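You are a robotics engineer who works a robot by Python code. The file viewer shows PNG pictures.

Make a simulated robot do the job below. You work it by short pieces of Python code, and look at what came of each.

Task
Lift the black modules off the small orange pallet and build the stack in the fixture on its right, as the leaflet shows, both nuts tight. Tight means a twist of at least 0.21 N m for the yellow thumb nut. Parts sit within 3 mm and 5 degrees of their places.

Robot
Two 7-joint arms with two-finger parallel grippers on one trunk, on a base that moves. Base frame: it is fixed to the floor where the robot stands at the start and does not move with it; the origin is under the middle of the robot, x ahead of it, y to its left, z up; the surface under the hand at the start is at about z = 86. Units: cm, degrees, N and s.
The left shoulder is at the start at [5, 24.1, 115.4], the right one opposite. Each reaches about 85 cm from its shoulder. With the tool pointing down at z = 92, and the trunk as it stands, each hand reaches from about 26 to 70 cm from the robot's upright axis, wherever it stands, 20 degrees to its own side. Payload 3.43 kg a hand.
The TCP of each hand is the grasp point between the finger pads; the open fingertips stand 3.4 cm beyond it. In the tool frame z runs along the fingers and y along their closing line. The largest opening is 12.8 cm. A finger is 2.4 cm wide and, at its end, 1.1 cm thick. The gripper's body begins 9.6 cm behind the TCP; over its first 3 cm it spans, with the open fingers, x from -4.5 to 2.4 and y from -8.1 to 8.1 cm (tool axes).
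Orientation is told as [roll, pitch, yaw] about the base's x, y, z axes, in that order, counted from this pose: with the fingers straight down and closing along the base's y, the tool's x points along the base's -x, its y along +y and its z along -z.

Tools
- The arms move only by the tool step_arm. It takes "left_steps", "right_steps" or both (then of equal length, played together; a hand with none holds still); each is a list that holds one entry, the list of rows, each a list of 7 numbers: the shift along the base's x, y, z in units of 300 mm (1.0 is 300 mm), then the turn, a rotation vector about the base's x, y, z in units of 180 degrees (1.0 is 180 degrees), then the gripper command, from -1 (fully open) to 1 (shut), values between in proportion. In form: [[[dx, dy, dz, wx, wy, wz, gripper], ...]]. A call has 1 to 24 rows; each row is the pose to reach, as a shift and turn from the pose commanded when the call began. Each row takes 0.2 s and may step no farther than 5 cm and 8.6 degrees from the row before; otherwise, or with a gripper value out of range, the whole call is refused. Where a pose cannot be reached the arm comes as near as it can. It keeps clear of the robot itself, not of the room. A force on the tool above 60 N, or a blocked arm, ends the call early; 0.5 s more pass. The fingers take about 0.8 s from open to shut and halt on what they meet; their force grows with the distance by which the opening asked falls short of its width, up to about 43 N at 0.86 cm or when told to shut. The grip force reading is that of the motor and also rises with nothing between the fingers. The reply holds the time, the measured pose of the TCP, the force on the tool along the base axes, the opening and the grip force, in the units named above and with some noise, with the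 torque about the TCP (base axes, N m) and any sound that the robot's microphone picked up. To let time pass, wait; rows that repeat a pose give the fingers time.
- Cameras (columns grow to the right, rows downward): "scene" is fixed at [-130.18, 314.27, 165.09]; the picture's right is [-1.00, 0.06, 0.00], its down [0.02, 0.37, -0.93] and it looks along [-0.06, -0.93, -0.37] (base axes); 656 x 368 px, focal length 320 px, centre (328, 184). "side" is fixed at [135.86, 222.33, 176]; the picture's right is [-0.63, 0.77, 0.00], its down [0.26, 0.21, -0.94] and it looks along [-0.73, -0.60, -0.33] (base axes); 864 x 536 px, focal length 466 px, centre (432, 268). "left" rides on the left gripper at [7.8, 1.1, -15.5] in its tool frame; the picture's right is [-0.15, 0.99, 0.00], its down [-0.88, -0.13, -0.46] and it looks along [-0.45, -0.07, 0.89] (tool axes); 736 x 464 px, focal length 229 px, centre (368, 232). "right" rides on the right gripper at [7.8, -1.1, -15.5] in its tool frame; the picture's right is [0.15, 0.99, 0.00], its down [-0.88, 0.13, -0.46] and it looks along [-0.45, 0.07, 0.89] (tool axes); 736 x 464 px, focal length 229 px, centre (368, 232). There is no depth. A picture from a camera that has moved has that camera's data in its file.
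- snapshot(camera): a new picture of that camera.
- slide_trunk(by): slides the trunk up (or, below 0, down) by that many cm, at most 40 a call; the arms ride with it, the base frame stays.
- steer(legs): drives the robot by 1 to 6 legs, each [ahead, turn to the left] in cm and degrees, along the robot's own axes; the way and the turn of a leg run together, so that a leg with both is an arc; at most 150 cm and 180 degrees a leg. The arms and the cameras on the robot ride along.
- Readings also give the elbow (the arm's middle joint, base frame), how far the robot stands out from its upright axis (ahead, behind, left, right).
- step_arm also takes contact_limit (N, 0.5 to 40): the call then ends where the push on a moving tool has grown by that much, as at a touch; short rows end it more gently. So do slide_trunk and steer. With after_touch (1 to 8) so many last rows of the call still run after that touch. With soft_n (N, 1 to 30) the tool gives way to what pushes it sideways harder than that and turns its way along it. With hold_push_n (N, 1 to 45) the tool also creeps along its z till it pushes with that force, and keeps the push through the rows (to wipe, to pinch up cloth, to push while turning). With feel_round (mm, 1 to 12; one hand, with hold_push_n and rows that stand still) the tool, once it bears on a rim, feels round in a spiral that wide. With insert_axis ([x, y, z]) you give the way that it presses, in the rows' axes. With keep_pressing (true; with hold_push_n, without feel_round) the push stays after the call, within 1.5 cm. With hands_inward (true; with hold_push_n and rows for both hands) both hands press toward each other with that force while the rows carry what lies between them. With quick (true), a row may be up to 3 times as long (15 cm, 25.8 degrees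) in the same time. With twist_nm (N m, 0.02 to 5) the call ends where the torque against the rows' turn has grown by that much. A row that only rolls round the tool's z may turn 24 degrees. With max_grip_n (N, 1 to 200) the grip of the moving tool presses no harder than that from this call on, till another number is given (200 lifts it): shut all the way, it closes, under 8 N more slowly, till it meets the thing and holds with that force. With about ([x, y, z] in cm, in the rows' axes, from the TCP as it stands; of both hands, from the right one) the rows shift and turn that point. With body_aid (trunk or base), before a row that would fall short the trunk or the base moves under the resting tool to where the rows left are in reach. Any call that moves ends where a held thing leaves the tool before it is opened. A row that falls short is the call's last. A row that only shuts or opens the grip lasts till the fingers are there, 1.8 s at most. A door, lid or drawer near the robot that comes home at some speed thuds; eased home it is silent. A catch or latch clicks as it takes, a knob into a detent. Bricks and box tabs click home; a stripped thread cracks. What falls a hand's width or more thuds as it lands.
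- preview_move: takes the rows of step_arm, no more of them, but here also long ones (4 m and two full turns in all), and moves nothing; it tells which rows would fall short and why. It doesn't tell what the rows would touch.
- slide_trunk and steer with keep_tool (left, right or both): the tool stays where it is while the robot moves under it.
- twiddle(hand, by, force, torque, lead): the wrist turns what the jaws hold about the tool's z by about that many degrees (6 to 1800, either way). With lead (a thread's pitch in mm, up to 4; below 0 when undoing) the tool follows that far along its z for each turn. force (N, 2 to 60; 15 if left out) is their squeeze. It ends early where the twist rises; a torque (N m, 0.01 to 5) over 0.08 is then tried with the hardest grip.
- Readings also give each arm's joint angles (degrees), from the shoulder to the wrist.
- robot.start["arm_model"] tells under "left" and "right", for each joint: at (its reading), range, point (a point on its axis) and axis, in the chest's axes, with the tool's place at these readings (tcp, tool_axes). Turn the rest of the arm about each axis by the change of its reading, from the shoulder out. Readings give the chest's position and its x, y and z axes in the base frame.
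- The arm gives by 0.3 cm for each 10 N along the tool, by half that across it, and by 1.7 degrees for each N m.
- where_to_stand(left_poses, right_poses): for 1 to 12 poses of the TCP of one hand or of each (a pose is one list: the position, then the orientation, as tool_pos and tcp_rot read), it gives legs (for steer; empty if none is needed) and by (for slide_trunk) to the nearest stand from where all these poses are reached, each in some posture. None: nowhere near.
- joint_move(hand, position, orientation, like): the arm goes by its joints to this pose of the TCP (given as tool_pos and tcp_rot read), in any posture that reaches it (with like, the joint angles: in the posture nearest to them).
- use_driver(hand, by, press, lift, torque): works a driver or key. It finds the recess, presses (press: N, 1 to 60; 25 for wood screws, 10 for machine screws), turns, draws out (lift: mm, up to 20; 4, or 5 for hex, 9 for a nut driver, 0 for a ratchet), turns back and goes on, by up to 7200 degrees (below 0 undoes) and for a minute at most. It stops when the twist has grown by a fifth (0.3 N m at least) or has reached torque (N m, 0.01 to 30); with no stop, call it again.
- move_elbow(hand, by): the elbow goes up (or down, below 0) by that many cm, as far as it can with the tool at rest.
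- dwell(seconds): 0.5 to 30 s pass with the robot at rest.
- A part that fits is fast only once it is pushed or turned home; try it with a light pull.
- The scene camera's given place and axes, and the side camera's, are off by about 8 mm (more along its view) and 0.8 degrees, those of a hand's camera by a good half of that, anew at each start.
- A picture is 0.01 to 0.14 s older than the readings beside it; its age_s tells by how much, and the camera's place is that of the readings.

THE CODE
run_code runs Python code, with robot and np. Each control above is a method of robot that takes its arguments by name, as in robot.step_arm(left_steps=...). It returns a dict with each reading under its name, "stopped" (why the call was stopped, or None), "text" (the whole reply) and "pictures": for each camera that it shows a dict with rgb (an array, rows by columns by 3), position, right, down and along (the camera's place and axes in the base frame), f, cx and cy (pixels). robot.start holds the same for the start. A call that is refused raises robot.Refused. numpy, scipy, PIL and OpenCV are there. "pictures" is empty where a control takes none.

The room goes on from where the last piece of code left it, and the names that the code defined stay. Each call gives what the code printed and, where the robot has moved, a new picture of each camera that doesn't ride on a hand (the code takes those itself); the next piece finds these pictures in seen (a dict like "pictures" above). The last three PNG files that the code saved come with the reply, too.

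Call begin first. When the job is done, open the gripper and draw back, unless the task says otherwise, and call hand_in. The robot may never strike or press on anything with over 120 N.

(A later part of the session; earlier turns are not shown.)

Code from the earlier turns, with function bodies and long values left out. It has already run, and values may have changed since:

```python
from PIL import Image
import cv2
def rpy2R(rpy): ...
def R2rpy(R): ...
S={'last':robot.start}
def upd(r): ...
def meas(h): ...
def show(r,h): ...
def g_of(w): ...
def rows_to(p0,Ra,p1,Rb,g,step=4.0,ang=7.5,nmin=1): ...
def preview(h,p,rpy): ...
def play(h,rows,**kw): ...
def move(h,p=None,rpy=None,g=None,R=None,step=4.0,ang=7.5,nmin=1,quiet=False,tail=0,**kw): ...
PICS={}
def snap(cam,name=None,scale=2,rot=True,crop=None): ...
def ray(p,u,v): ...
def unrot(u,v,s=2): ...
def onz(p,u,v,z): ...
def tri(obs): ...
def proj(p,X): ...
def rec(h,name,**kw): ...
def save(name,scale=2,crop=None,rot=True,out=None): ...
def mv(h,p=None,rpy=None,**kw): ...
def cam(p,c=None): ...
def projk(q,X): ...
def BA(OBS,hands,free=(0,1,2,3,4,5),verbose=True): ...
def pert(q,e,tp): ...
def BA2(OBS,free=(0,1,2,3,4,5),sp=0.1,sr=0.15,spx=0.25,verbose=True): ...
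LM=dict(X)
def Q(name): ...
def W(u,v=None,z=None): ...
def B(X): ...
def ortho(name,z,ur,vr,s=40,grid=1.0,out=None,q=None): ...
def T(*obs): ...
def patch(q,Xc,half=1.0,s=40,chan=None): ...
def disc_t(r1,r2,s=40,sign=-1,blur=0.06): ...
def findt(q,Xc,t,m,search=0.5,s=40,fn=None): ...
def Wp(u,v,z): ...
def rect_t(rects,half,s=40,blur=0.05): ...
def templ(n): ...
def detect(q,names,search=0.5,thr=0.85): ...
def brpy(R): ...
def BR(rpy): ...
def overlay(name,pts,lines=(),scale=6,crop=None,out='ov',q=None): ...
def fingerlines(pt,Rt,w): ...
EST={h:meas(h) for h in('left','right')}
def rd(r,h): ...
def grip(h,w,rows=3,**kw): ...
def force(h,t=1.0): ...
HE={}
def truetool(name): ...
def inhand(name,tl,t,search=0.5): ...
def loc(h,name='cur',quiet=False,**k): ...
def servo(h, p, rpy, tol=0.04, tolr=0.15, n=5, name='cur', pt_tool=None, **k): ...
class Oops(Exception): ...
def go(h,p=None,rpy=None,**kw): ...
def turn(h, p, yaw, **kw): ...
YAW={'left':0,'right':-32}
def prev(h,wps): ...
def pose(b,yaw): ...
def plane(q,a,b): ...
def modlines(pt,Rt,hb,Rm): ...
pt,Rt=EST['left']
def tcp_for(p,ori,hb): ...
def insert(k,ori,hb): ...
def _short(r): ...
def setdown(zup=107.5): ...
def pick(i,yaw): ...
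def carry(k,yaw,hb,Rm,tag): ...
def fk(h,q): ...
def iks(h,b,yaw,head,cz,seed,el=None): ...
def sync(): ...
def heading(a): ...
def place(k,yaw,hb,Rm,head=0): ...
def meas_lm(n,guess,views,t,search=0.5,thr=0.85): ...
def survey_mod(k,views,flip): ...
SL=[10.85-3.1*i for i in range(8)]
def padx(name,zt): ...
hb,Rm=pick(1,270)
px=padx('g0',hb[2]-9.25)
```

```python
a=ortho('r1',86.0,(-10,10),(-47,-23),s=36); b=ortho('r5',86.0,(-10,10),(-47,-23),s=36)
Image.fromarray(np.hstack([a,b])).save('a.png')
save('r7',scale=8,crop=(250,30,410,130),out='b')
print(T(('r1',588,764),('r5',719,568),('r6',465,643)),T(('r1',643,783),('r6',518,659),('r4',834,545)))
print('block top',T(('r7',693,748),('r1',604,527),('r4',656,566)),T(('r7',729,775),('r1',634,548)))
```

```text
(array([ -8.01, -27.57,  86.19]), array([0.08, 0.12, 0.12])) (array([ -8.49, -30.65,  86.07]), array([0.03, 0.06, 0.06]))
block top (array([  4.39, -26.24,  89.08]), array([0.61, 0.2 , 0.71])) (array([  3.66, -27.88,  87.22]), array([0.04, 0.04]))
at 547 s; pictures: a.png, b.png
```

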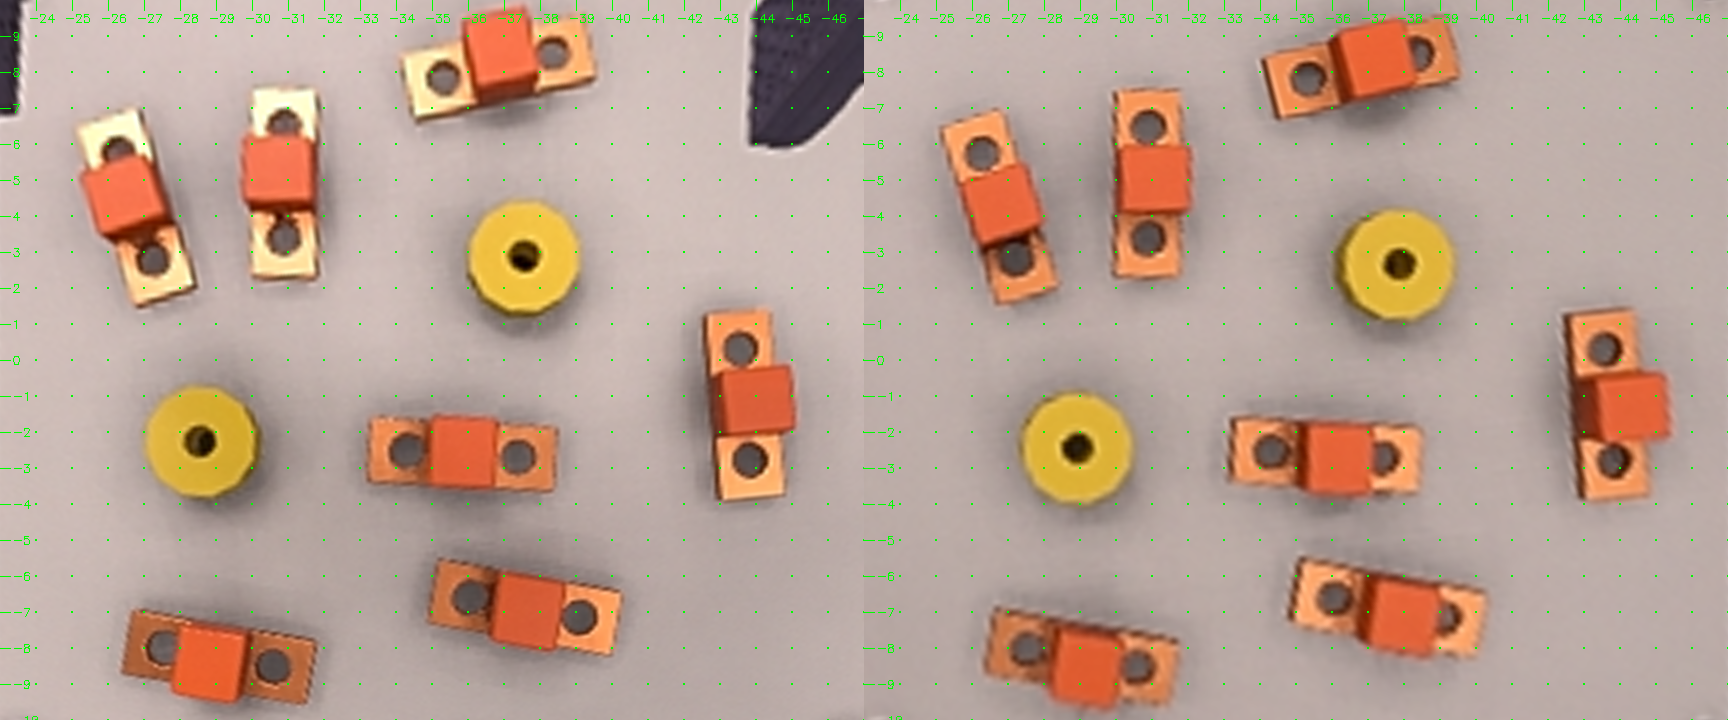

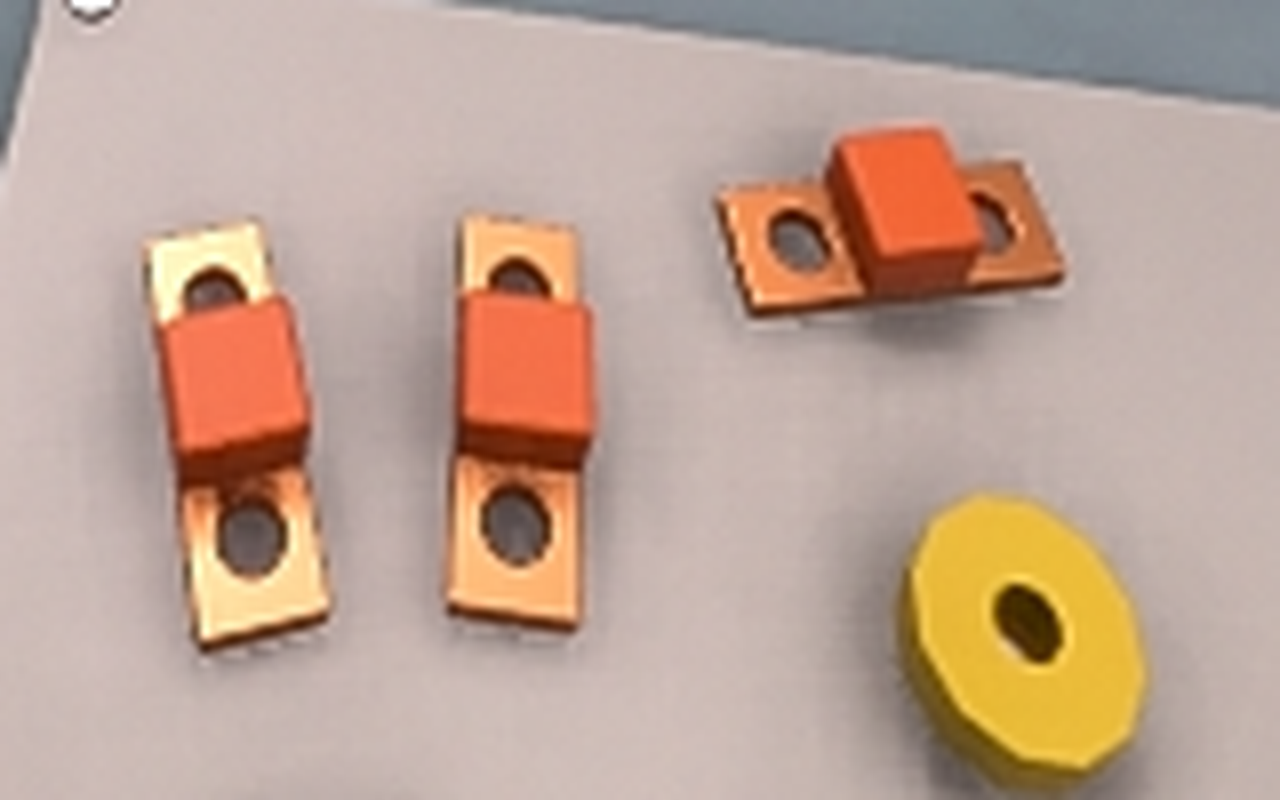

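```python
LH={1:[(5.75,-26.27),(2.8,-27.2)],2:[(6.5,-30.88),(3.38,-30.88)],3:[(7.83,-35.3),(8.5,-38.35)],4:[(0.3,-43.55),(-2.77,-43.82)],5:[(-2.52,-34.3),(-2.65,-37.4)],6:[(-6.6,-36.05),(-7.17,-39.1)],7:[(-8.02,-27.52),(-8.48,-30.58)]}
tL=disc_t(0.47,0.72)
red=lambda im: im[...,0]-im[...,2]
LK={}
for i,hs in LH.items():
    P=[]
    for u,v in hs:
        o=[]
        for vw in['r1','r2','r3','r4','r5','r6','r7','e2','l4']:
            f=findt(Q(vw),W(u,v,86.0),*tL,search=0.3,fn=red)
            if f and f[1]>0.93: o.append((Q(vw),*f[0]))
        X,res=tri(o); P.append(B(X))
        Xs=np.array([B(findt(q,W(u,v,86.0),*tL,search=0.3,fn=red)[2]) for q,_,_ in o]); P[-1]=np.r_[Xs.mean(0)[:2],P[-1][2]]
    d=P[0]-P[1]; ang=np.degrees(np.arctan2(d[1],d[0]))
    LK[i]=((P[0]+P[1])[:2]/2,ang); print(i,LK[i][0].round(2),round(ang,1),'len',np.hypot(*d[:2]).round(2),'z',P[0][2].round(2),P[1][2].round(2))
c,a=LK[7]; yaw=a-180
turn('right',[c[0],c[1],108],yaw,w=2.9,quiet=True)
go('right',[c[0],c[1],96],quiet=True)
servo('right',[c[0],c[1],92.0],[0,0,yaw],tolr=0.6,tol=0.1,n=2)
pt,Rt=EST['right']; overlay('cur',[pt],fingerlines(pt,Rt,S['last']['right_grip_width']),scale=8)
save('cur')
```

```text
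1 [  4.24 -26.77] 18.3 len 3.08 z 86.04 86.08
2 [  4.91 -30.9 ] -0.1 len 3.07 z 86.01 86.01
Traceback (most recent call last):
  File "code54", line 13, in <module>
    X,res=tri(o); P.append(B(X))
          ~~~^^^
  File "code4", line 12, in tri
    X=np.linalg.solve(A,b)
numpy.linalg.LinAlgError: Singular matrix
at 547 s; pictures: none, as the robot has not moved
```

```python
def redn(im): return (im[...,0]-im[...,2])/(im.sum(-1)+30)*300
LK={}
for i,hs in LH.items():
    P=[];N=[]
    for u,v in hs:
        Xs=[]
        for vw in['r1','r2','r3','r4','r5','r6','r7','e2','l4','s3','s5']:
            f=findt(Q(vw),W(u,v,86.02),*tL,search=0.3,fn=redn)
            if f and f[1]>0.88: Xs.append(B(f[2]))
        P.append(np.median(Xs,0) if Xs else np.array([u,v,86])); N.append(len(Xs))
    d=P[0]-P[1]; ang=np.degrees(np.arctan2(d[1],d[0]))
    LK[i]=((P[0]+P[1])[:2]/2,ang); print(i,LK[i][0].round(2),round(ang,1),'len',np.hypot(*d[:2]).round(2),N)
c,a=LK[7]; yaw=a-180
turn('right',[c[0],c[1],108],yaw,w=2.9,quiet=True)
go('right',[c[0],c[1],96],quiet=True)
servo('right',[c[0],c[1],92.0],[0,0,yaw],tolr=0.6,tol=0.1,n=2)
pt,Rt=EST['right']; overlay('cur',[pt],fingerlines(pt,Rt,S['last']['right_grip_width']),scale=8)
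save('cur')
```

```text
1 [  4.28 -26.74] 17.5 len 3.09 [0, 0]
2 [  4.94 -30.88] 0.0 len 3.12 [0, 0]
3 [  8.16 -36.83] 102.4 len 3.12 [0, 0]
4 [ -1.24 -43.68] 5.0 len 3.08 [0, 0]
5 [ -2.66 -35.85] 86.9 len 3.07 [1, 1]
6 [ -6.89 -37.58] 79.4 len 3.1 [1, 0]
7 [ -8.26 -29.09] 82.0 len 3.14 [1, 1]
  servo 0 err [-0.33 -0.23  4.06] ang [-0.04  0.05  0.08]
  servo 1 err [0.01 0.18 0.02] ang [-0.02  0.01  0.08]
  servo 2 err [ 0.09 -0.06 -0.07] ang [-0.02  0.05  0.06]
at 554 s; pictures: scene, side, ov.png, cur.png
```

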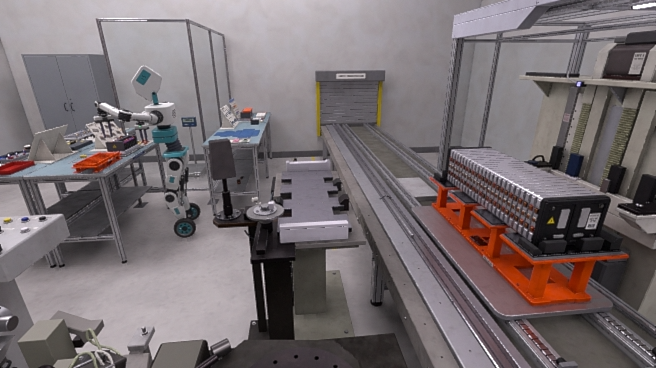

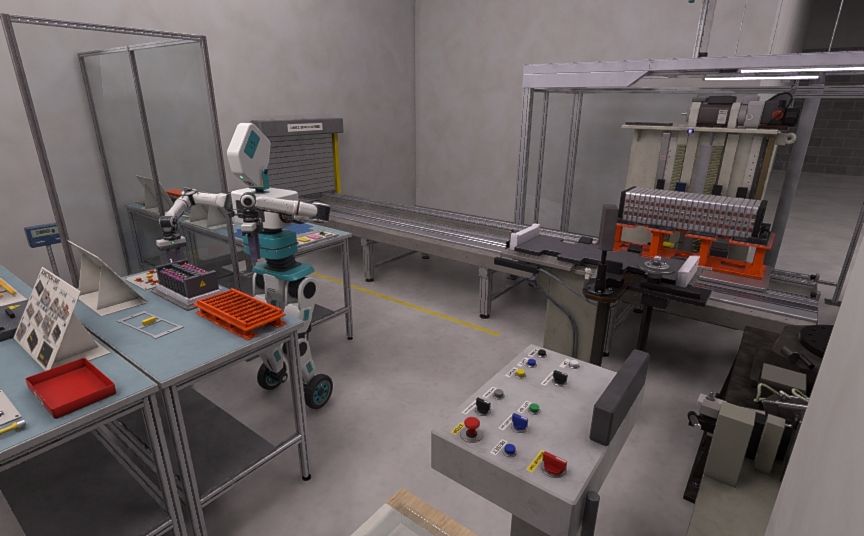

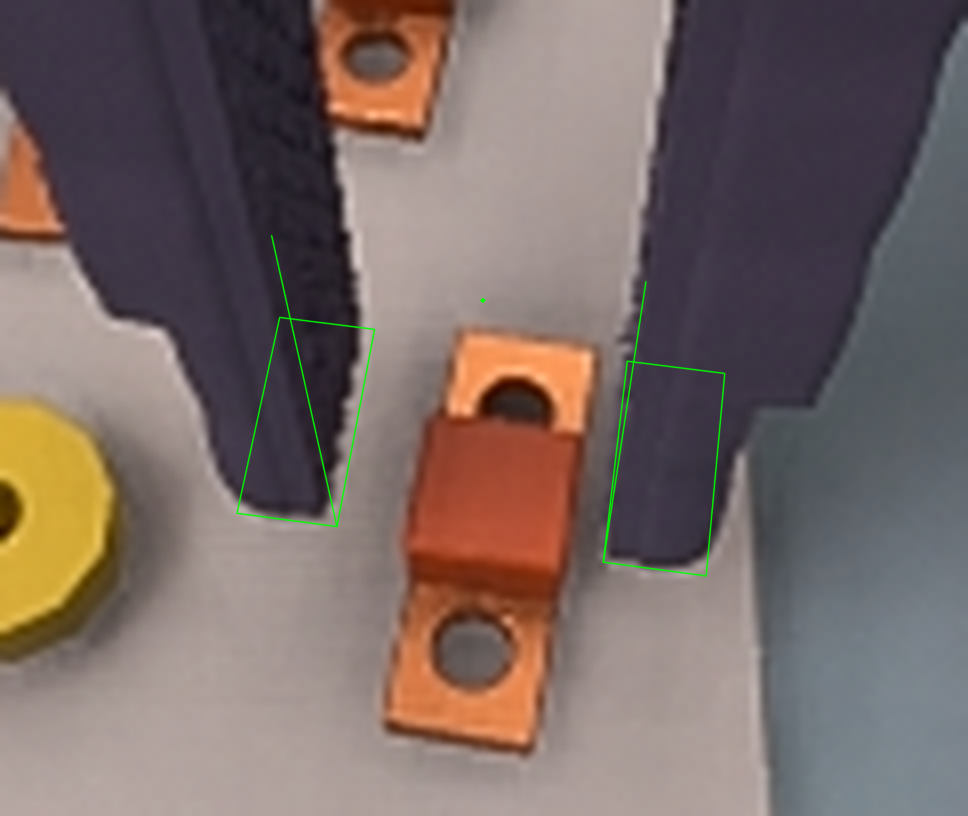

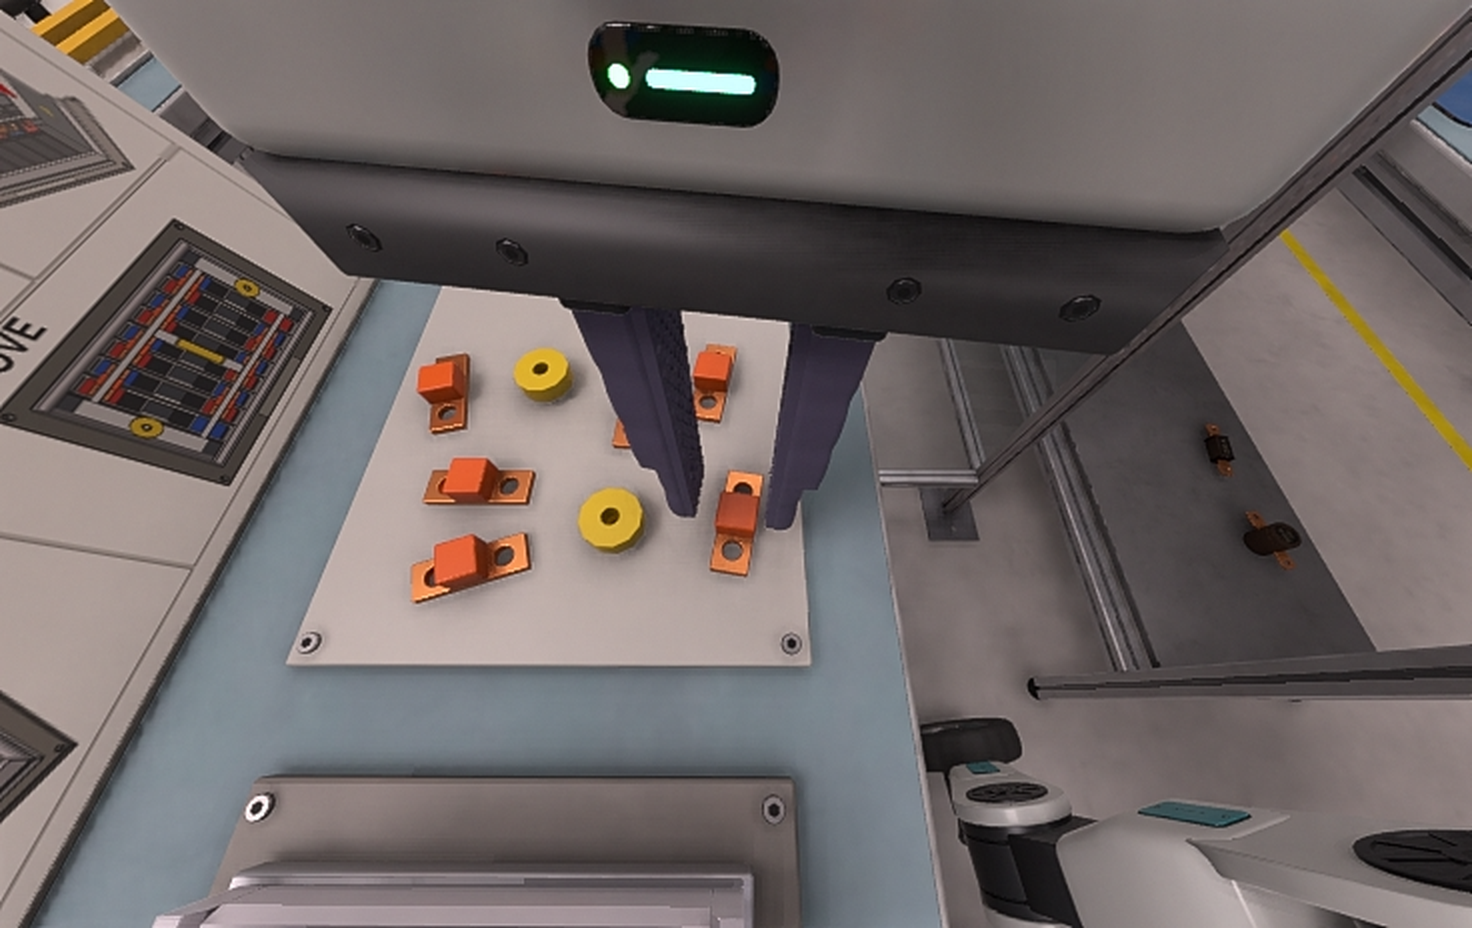

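```python
r=go('right',[c[0],c[1],89.45],step=0.4,contact_limit=3)
loc('right',out=False)
grip('right',0,max_grip_n=25,rows=4)
loc('right','g0',out=False)
def linkhole(name,zt):
    pt,Rt=PICS[name]['true']; q=Q(name)
    f=findt(q,pt+Rt@np.array([1.55,0,zt]),*tL,search=0.45,fn=red)
    return (Rt.T@(f[2]-pt)).round(3),round(f[1],2)
zt=PICS['g0']['true'][0][2]-86.02
print(linkhole('g0',zt))
go('right',[None,None,93],step=0.7,quiet=True)
loc('right','g1',scale=8,crop=(310,150,430,250)); print(linkhole('g1',zt))
```

```text
right B [ -7.99 -28.91  89.41] rpy [ -0.1   0.  -98.1] F [ 0.6  0.3 -0.5] T [-0.01, 0.0, 0.04] w 2.89 gf 0.1 | stop: None 
loc right B [ -8.16 -29.04  89.45] rpy [ -0.01  -0.02 -97.97] read-true [ 0.18  0.13 -0.03] n 6 ACEF w 2.89 F [-0.4 -0.1  0.2]
right B [ -7.99 -28.91  89.42] rpy [ -0.1   0.  -97.9] F [-0.2 -0.1  0. ] T [0.0, 0.0, 0.01] w 1.80 gf 24.0 | stop: None 
loc right B [ -8.16 -29.04  89.45] rpy [ -0.01   0.   -97.97] read-true [ 0.18  0.13 -0.03] n 6 ACEF w 1.8 F [ 0.1  0.2 -0.3]
(array([1.533, 0.08 , 3.432]), 0.96)
loc right B [ -8.2  -29.07  93.07] rpy [ -0.05  -0.03 -97.96] read-true [ 0.29  0.15 -0.1 ] n 6 ACEF w 1.8 F [ 0.1  0.  -0.5]
(array([1.556, 0.077, 3.432]), 0.95)
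at 561 s; pictures: scene, side, g1.png
```

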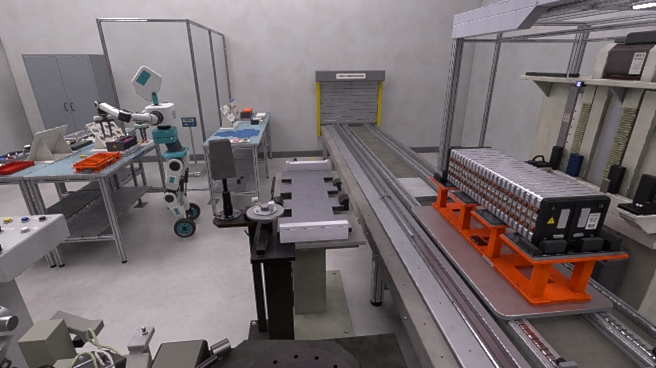

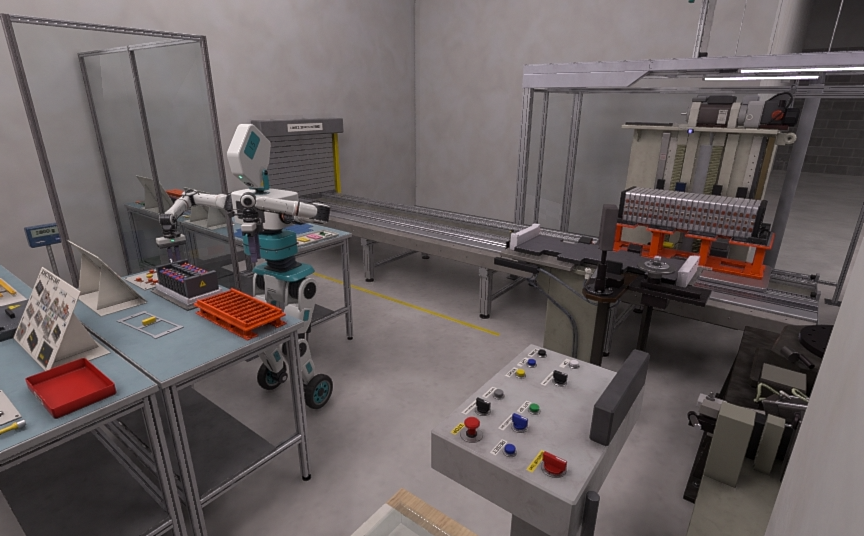

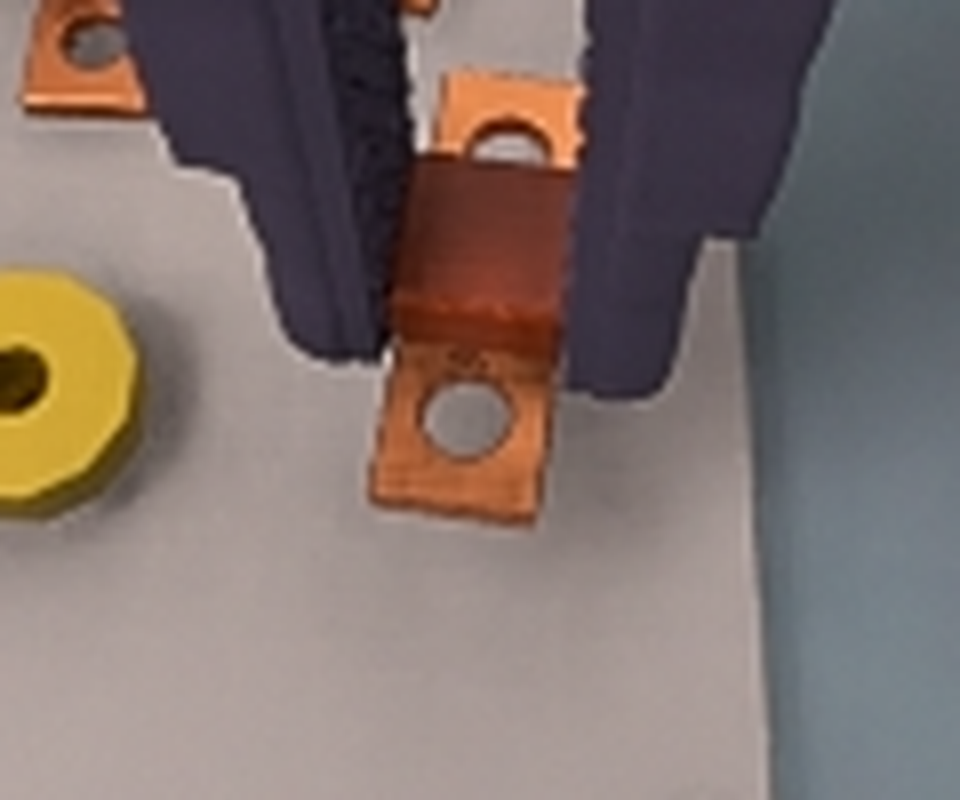

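```python
HE['right'][0][1]-=0.08
PU=5.225
def post(k,side):
    s=1 if k%2==0 else -1
    P=B(LM['Ps%d'%k]);M=B(LM['Ms%d'%k]); uc=((P[0]-2.62*s)+(M[0]+2.14*s))/2
    return np.array([uc+side*PU,(P[1]+M[1])/2])
def circ(c,r,n=24): return [W(c[0]+r*np.cos(t),c[1]+r*np.sin(t),c[2]) for t in np.linspace(0,2*np.pi,n+1)]
def hover_link(k,side,lc):
    t=(post(k,side)+post(k+1,side))/2
    go('right',[None,None,108],quiet=True)
    turn('right',[t[0],t[1],107],-90,quiet=True)
    servo('right',[t[0],t[1],98.3],[0,0,-90],pt_tool=lc,tolr=0.6,tol=0.06,n=4)
    return t
lc=np.array([0.0,0.0,3.43])
t=hover_link(0,1,lc); print(t)
L=[circ([*post(k,s),96.42],0.36) for k in range(3) for s in(1,-1)]+[circ([*post(k,s),97.45],0.25) for k in range(3) for s in(1,-1)]
overlay('cur',[],L,scale=7)
```

```text
servo 0 err [0.3  0.02 5.17] ang [ 0.2  -0.02 -0.14]
  servo 1 err [-0.02 -0.1   0.17] ang [ 0.12  0.02 -0.16]
  servo 2 err [-0.01  0.05 -0.11] ang [ 0.16 -0.   -0.14]
[5.18742767 9.2815332 ]
at 568 s; pictures: scene, side, ov.png
```

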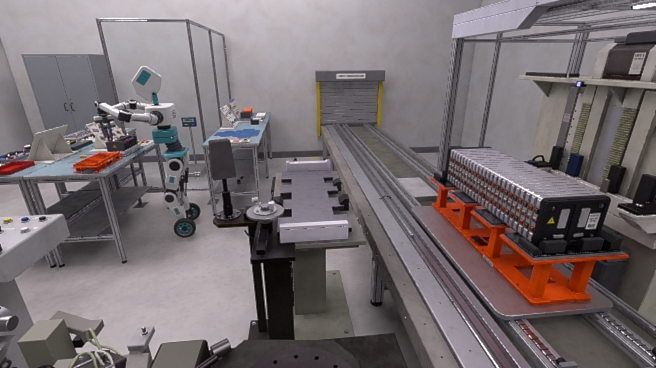

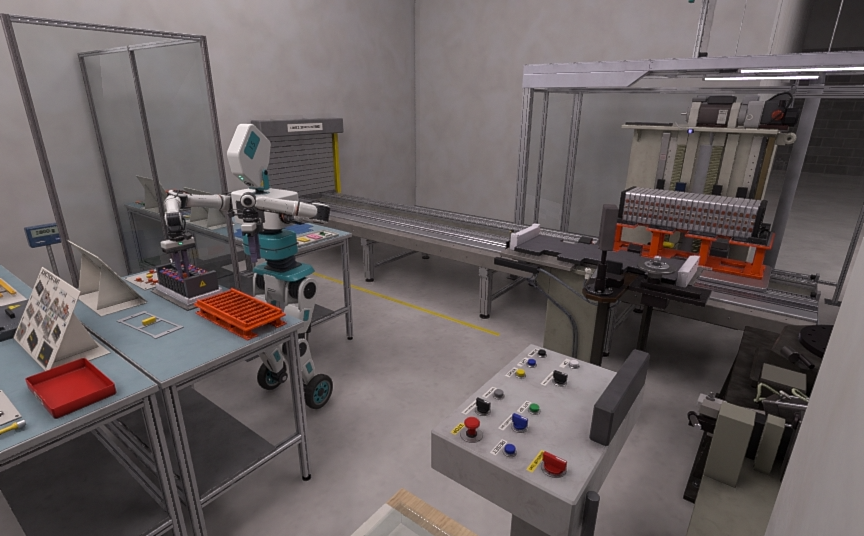

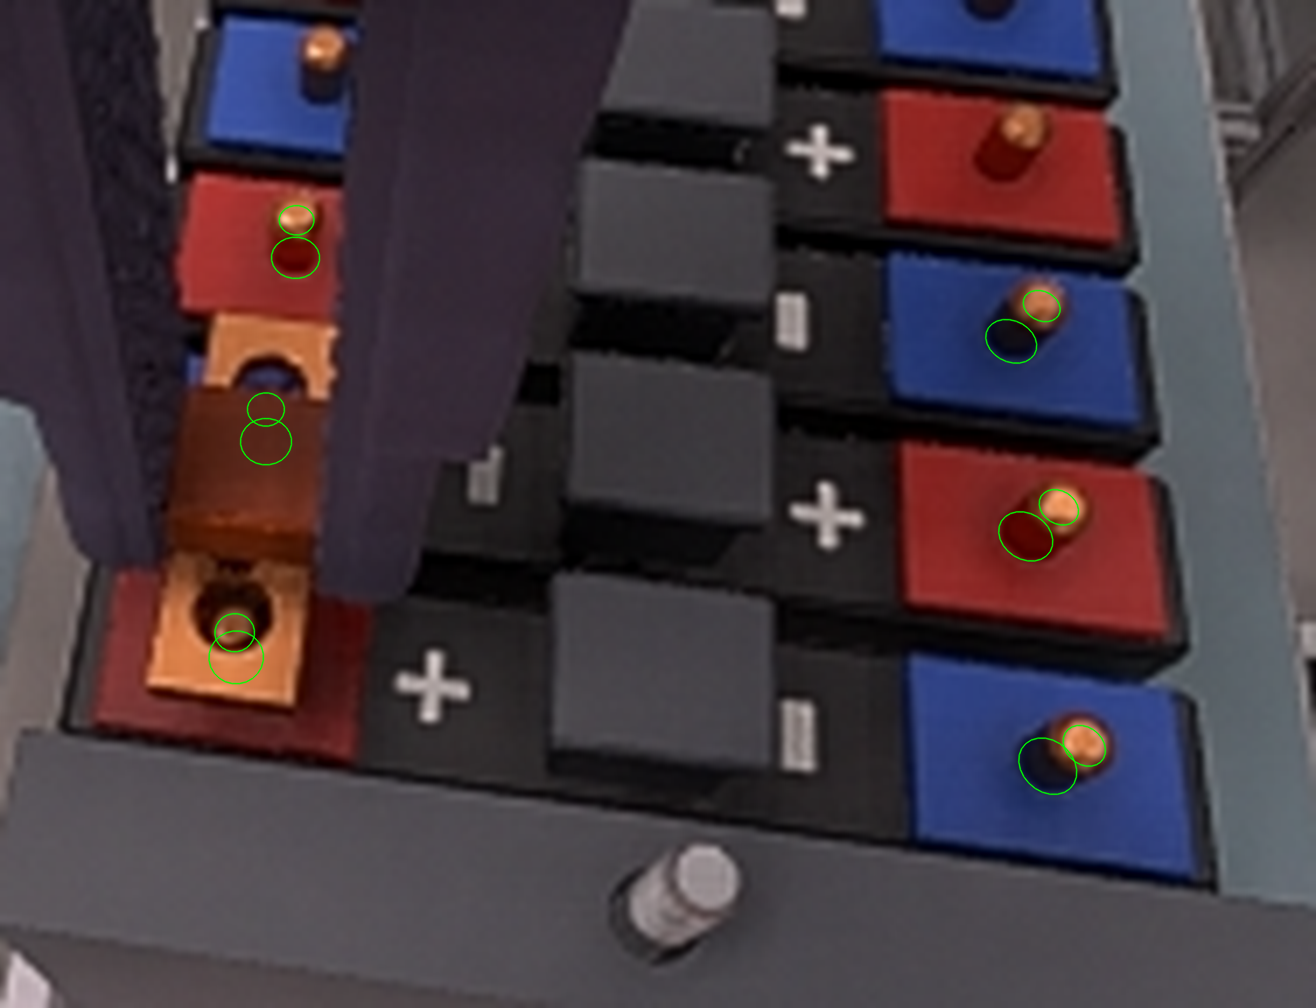

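```python
def lower_link(t,lc):
    r=go('right',tcp_for([t[0],t[1],96.0],[0,0,-90],lc),[0,0,-90],step=0.15,contact_limit=4,quiet=True)
    loc('right',out=False); pt,Rt=EST['right']; bb=B(pt+Rt@lc); print('link at',bb.round(2),'target',t.round(2))
    return bb
bb=lower_link(t,lc)
save('cur',scale=8,crop=(290,130,450,250))
```

```text
right B [  5.22   9.41 100.42] rpy [  0.1   0.3 -90.1] F [0.  0.3 0.1] T [-0.01, 0.01, -0.02] w 1.80 gf 24.0 | stop: stopped in row 11 (right hand): the force on the tool changed by as much as was asked; the commanded pose now lies on the row's line, as far along as the tool got ["stopped in row 11 (right hand): the force on the tool changed by as much as was asked; the commanded pose now lies on the row's line, as far along as the tool got"]
loc right B [  5.17   9.34 100.43] rpy [  0.02   0.17 -90.13] read-true [ 0.05  0.07 -0.01] n 9 GH w 1.8 F [-0.1 -0.1  0.1]
link at [ 5.17  9.35 97.  ] target [5.19 9.28]
at 572 s; pictures: scene, side, cur.png
```

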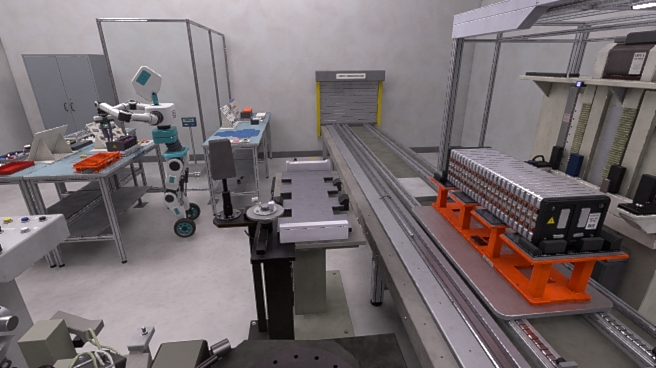

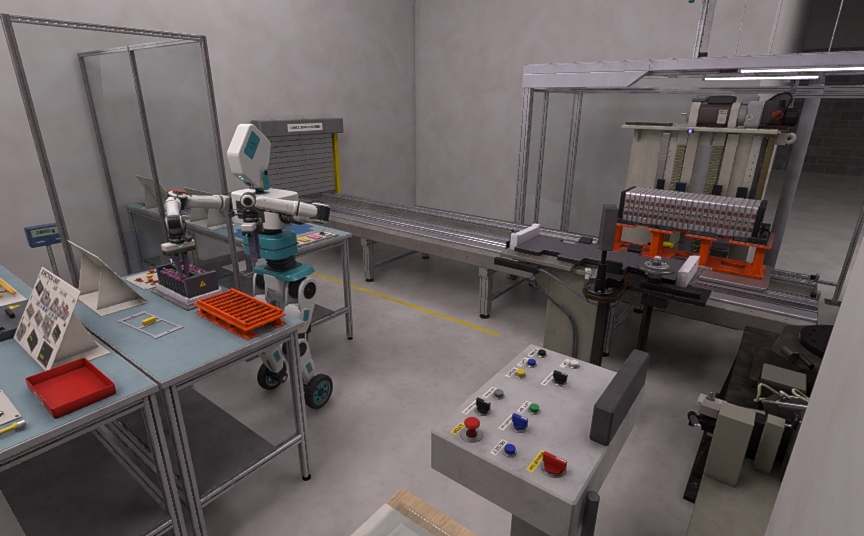

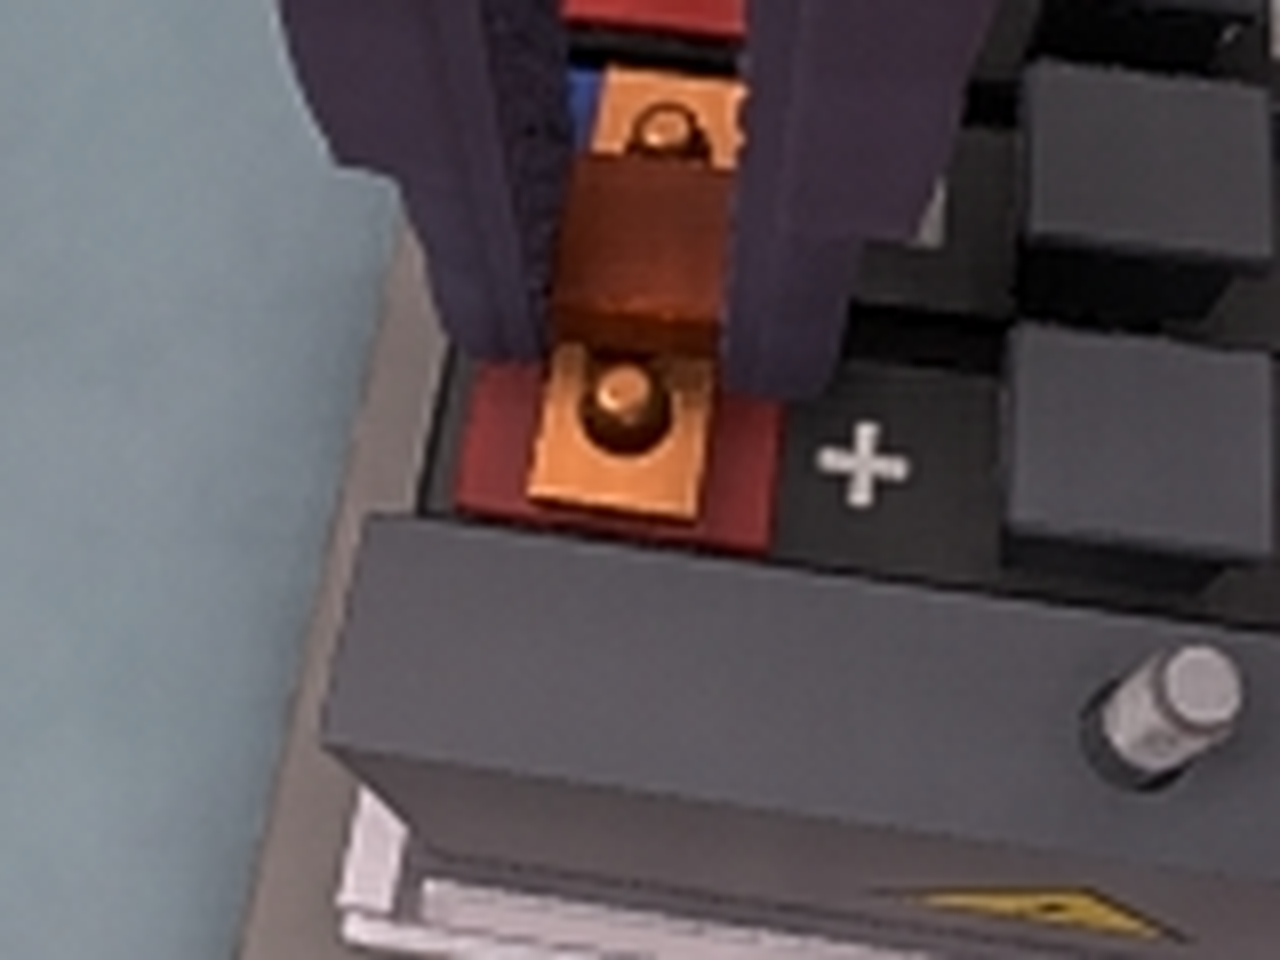

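```python
z0=B(EST['right'][0])[2]
for dz_ in(0.15,0.3,0.45,0.6):
    go('right',[None,None,z0-dz_],quiet=True,nmin=2); f=force('right',0.5)
    if f[2]>9: break
loc('right',out=False); pt,Rt=EST['right']; print(B(pt+Rt@lc).round(2))
save('cur',scale=8,crop=(290,130,450,250))
```

```text
right dwell B [  5.21   9.42 100.41] rpy [  0.2   0.3 -90.1] F [-0.4 -0.5  4.3] T [0.02, -0.01, -0.02] w 1.80 gf 24.2
right dwell B [  5.24   9.42 100.41] rpy [  0.1   0.3 -90. ] F [-1.4  1.   6. ] T [0.01, 0.06, 0.01] w 1.80 gf 24.2
right dwell B [  5.25   9.42 100.41] rpy [  0.1   0.3 -90. ] F [-1.8  0.4  9.6] T [-0.01, 0.01, -0.03] w 1.80 gf 23.8
loc right B [  5.19   9.34 100.43] rpy [  0.09   0.28 -90.13] read-true [ 0.05  0.08 -0.02] n 9 GH w 1.8 F [-1.8  0.2  9.1]
[ 5.2   9.36 97.  ]
at 576 s; pictures: scene, side, cur.png
```

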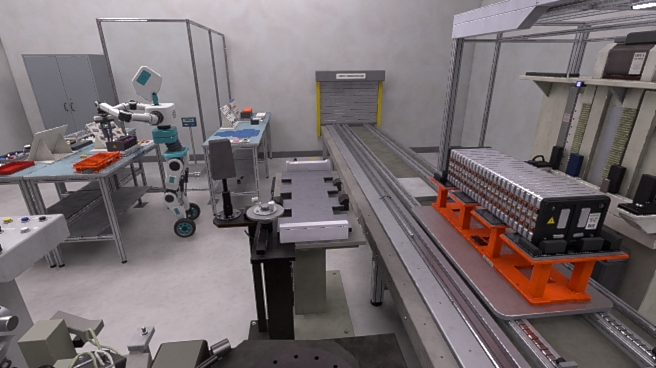

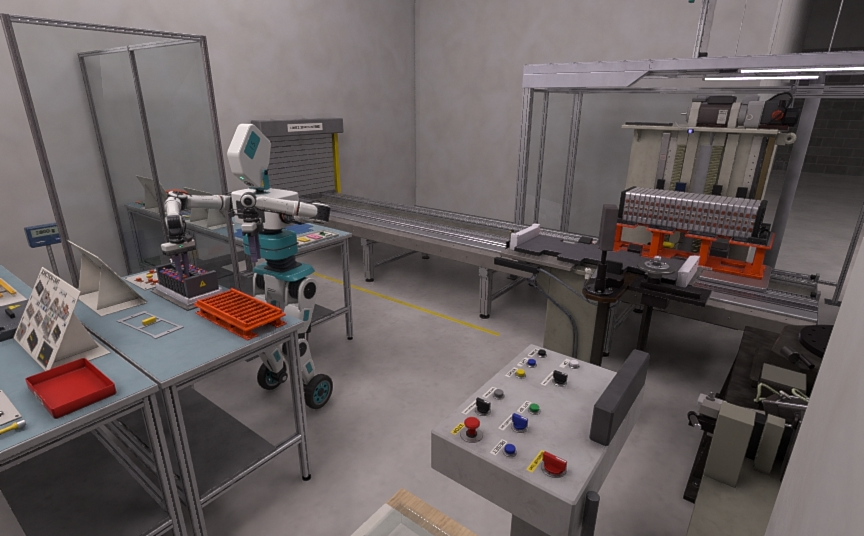

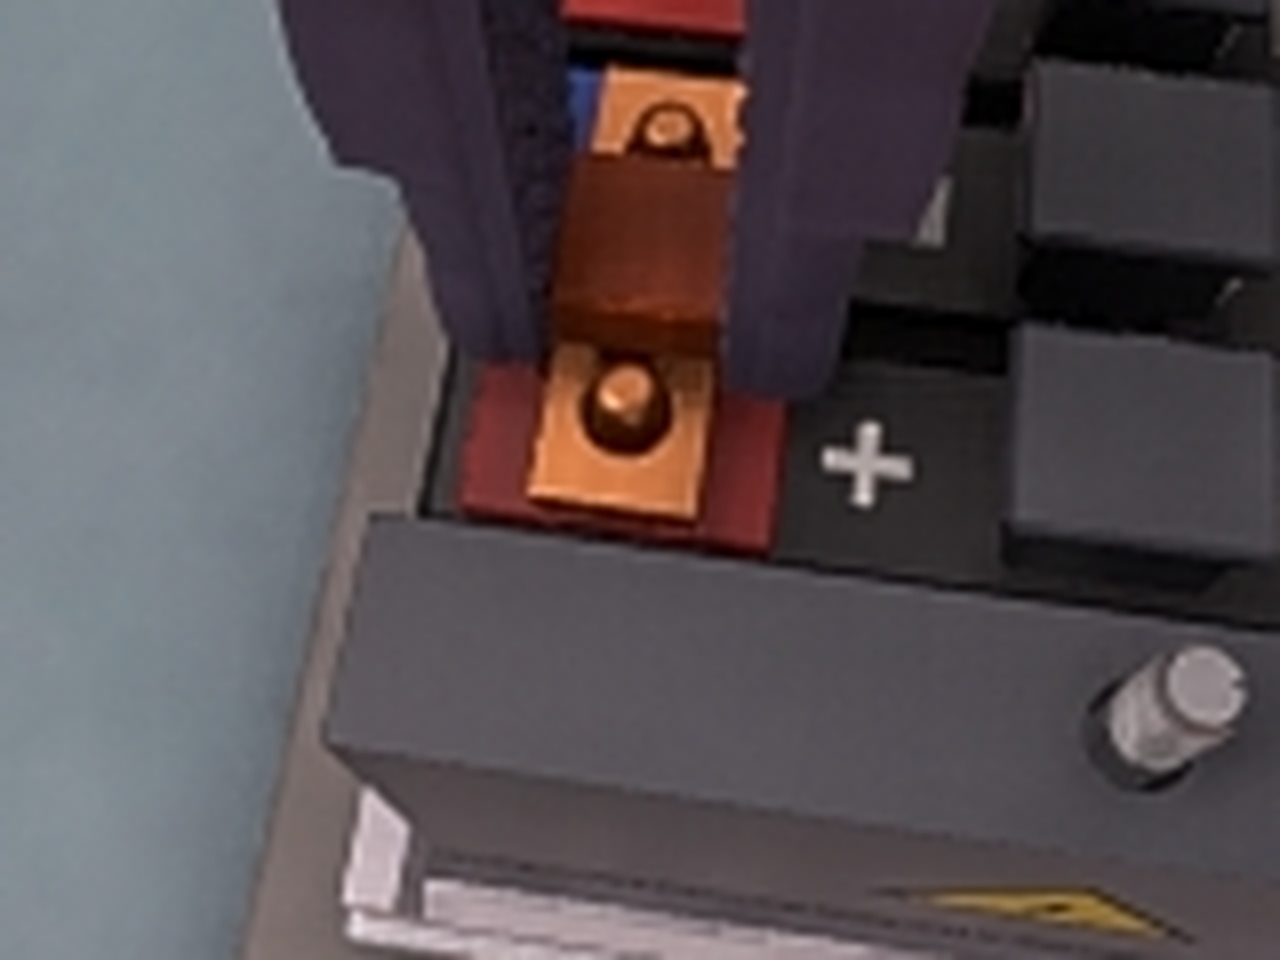

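```python
def zscan(views,ur,vr,zs,fn):
    out=[]
    for z in zs:
        ims=[fn(ortho(v,z,ur,vr,s=40,grid=0).astype(np.float32)) for v in views]
        ims=[(i-i.mean())/i.std() for i in ims]; out.append(np.mean(np.var(ims,0)))
    return zs[int(np.argmin(out))].round(2),np.round(min(out),3)
zs=np.arange(95.9,97.2,0.025)
for k in(2,3,4,5):
    print('pad',k,zscan(['s3','s4','s5'],(6.3,7.3),(SL[k]-1.3,SL[k]+1.3),zs,lambda im:np.abs(im[...,0]-im[...,2])),zscan(['s3','s4','s5'],(3.2,4.2),(SL[k]-1.3,SL[k]+1.3),zs,lambda im:np.abs(im[...,0]-im[...,2])))
zs=np.arange(85.2,86.6,0.025)
print('plate corner',zscan(['r1','r2','r3','r4','r5','r6'],(-12.2,-11.2),(-23.2,-22.0),zs,lambda im:im[...,0]-im[...,2]))
print('plate corner',zscan(['r2','r3','r4','r5','r7'],(11.2,12.2),(-23.2,-22.0),zs,lambda im:im[...,0]-im[...,2]))
print('link end',zscan(['r1','r2','r3','r4','r5','r7'],(1.9,2.85),(-32.2,-29.5),zs,lambda im:im[...,0]-im[...,2]))
save('g1',scale=12,crop=(340,155,400,215),out='a')
save('l7',scale=10,crop=(190,0,290,90),out='b')
```

```text
pad 2 (np.float64(96.5), np.float32(0.005)) (np.float64(96.55), np.float32(0.003))
pad 3 (np.float64(96.5), np.float32(0.006)) (np.float64(96.53), np.float32(0.005))
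pad 4 (np.float64(96.5), np.float32(0.004)) (np.float64(96.53), np.float32(0.004))
pad 5 (np.float64(96.53), np.float32(0.005)) (np.float64(96.5), np.float32(0.003))
plate corner (np.float64(85.38), np.float32(0.059))
plate corner (np.float64(85.4), np.float32(0.009))
link end (np.float64(85.93), np.float32(0.014))
at 576 s; pictures: a.png, b.png
```

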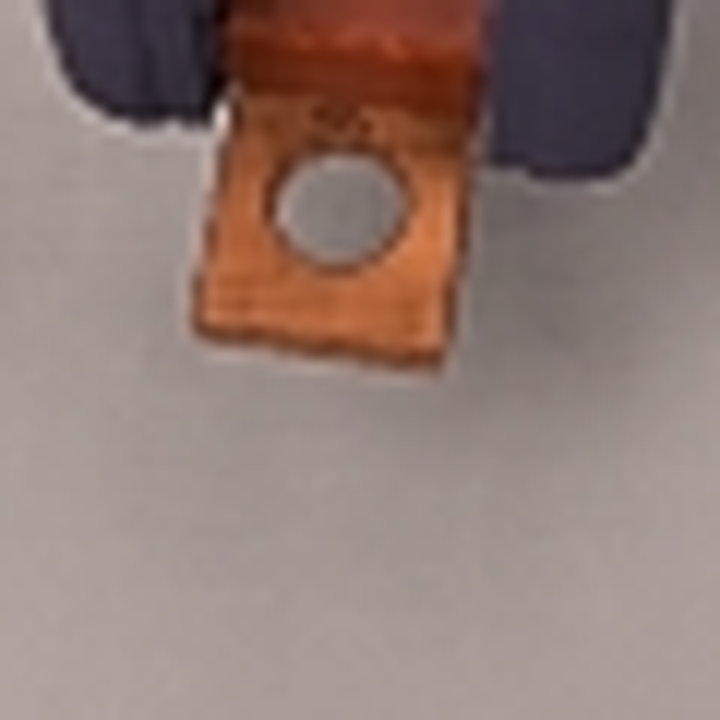

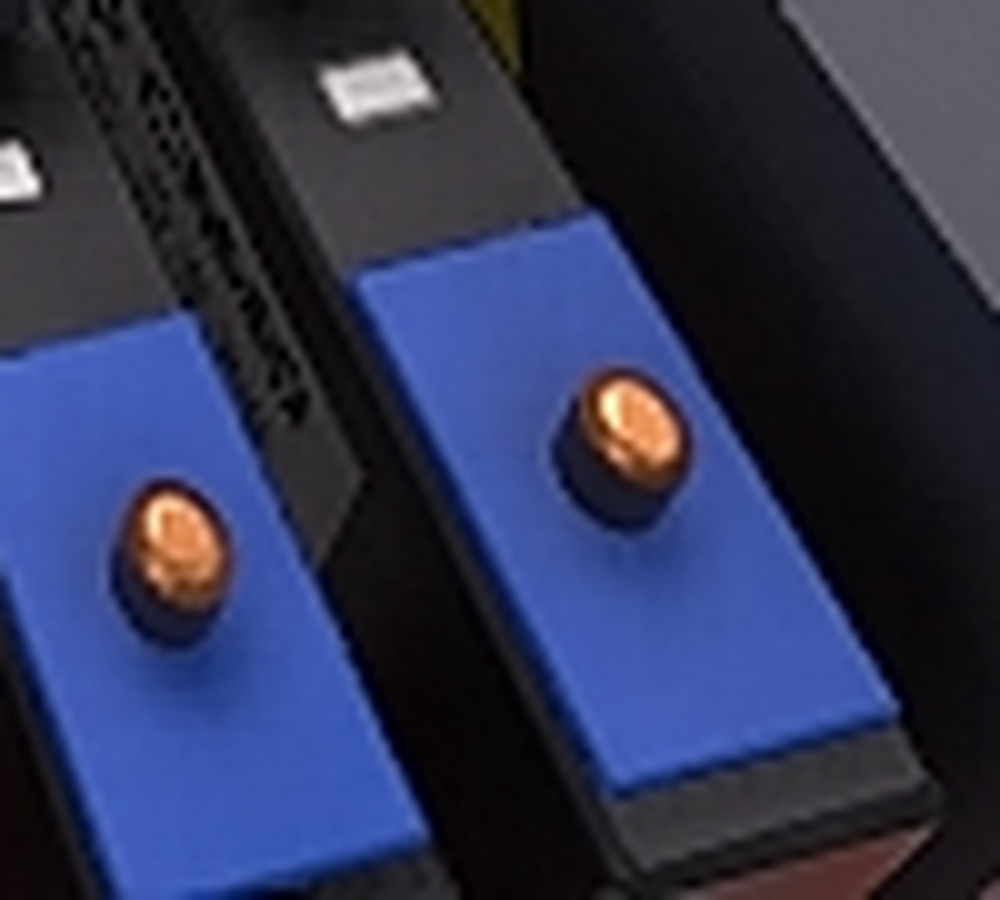

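```python
z1=B(EST['right'][0])[2]
go('right',[None,None,z1-0.35],quiet=True,nmin=2); f=force('right',0.5)
loc('right',out=False)
go('right',[None,None,z1+0.7],quiet=True,nmin=3); f=force('right',0.5)
loc('right',out=False); print(linkhole('cur',3.43))
```

```text
right dwell B [  5.24   9.41 100.41] rpy [  0.2   0.3 -90.1] F [-0.   0.4 14.5] T [-0.11, 0.05, -0.02] w 1.80 gf 24.0
loc right B [  5.19   9.34 100.43] rpy [  0.22   0.3  -90.15] read-true [ 0.05  0.07 -0.02] n 9 GH w 1.8 F [-0.1  0.1 14.4]
!! far from aim [  5.19   9.34 101.13]
right B [  5.24   9.41 100.41] rpy [  0.1   0.3 -90.1] F [1.  1.2 2.2] T [0.07, -0.05, -0.03] w 1.80 gf 24.7 | stop: None 
right dwell B [  5.24   9.41 100.41] rpy [  0.2   0.4 -90. ] F [0.  1.1 3.2] T [0.03, -0.01, 0.0] w 1.80 gf 24.1
loc right B [  5.19   9.33 100.43] rpy [  0.14   0.29 -90.11] read-true [ 0.05  0.08 -0.02] n 9 GH w 1.8 F [0.2 1.2 3.6]
(array([ 1.703, -0.039,  3.431]), 0.51)
at 579 s; pictures: scene, side
```

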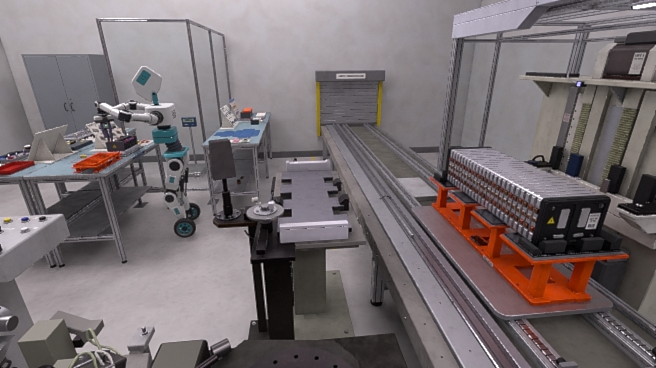

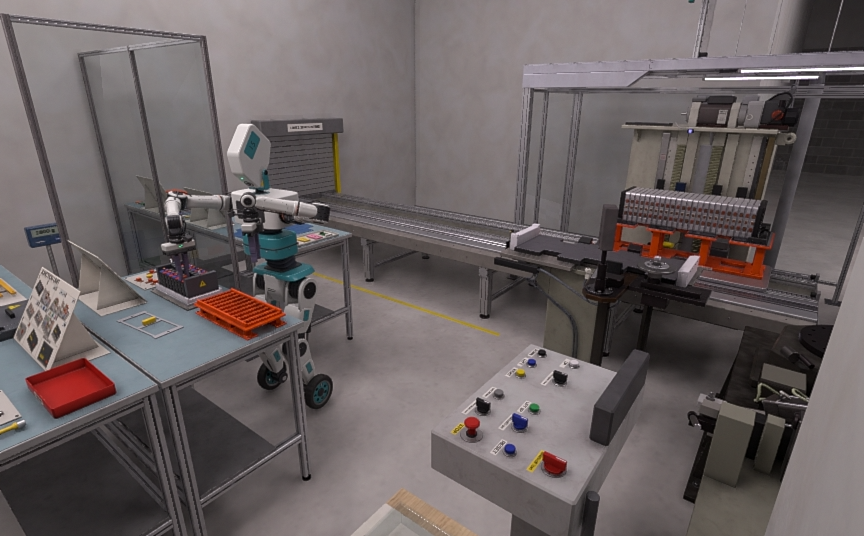

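```python
go('right',[None,None,B(EST['right'][0])[2]+0.1],quiet=True,nmin=2); force('right',0.5)
grip('right',2.8,quiet=True)
go('right',[None,None,106],step=1.0,quiet=True)
loc('right','k0',scale=5,crop=(250,100,500,260))
# probe: fingers astride the near post of module 7 would miss the pad, so use one fingertip pair closed on the pad's inner part
grip('right',0.0,quiet=True)
go('right',[-4.0,4.65,103],quiet=True)
print(S['last']['right_grip_width'])
```

```text
right dwell B [  5.24   9.41 100.41] rpy [  0.    0.3 -90.1] F [ 0.3 -0.1  2.5] T [0.03, -0.05, -0.01] w 1.80 gf 24.1
loc right B [  5.19   9.27 105.88] rpy [  0.09   0.28 -90.14] read-true [-0.11  0.1  -0.04] n 10 GH w 2.81 F [-0.1  0.  -0.1]
0.0
at 586 s; pictures: scene, side, k0.png
```

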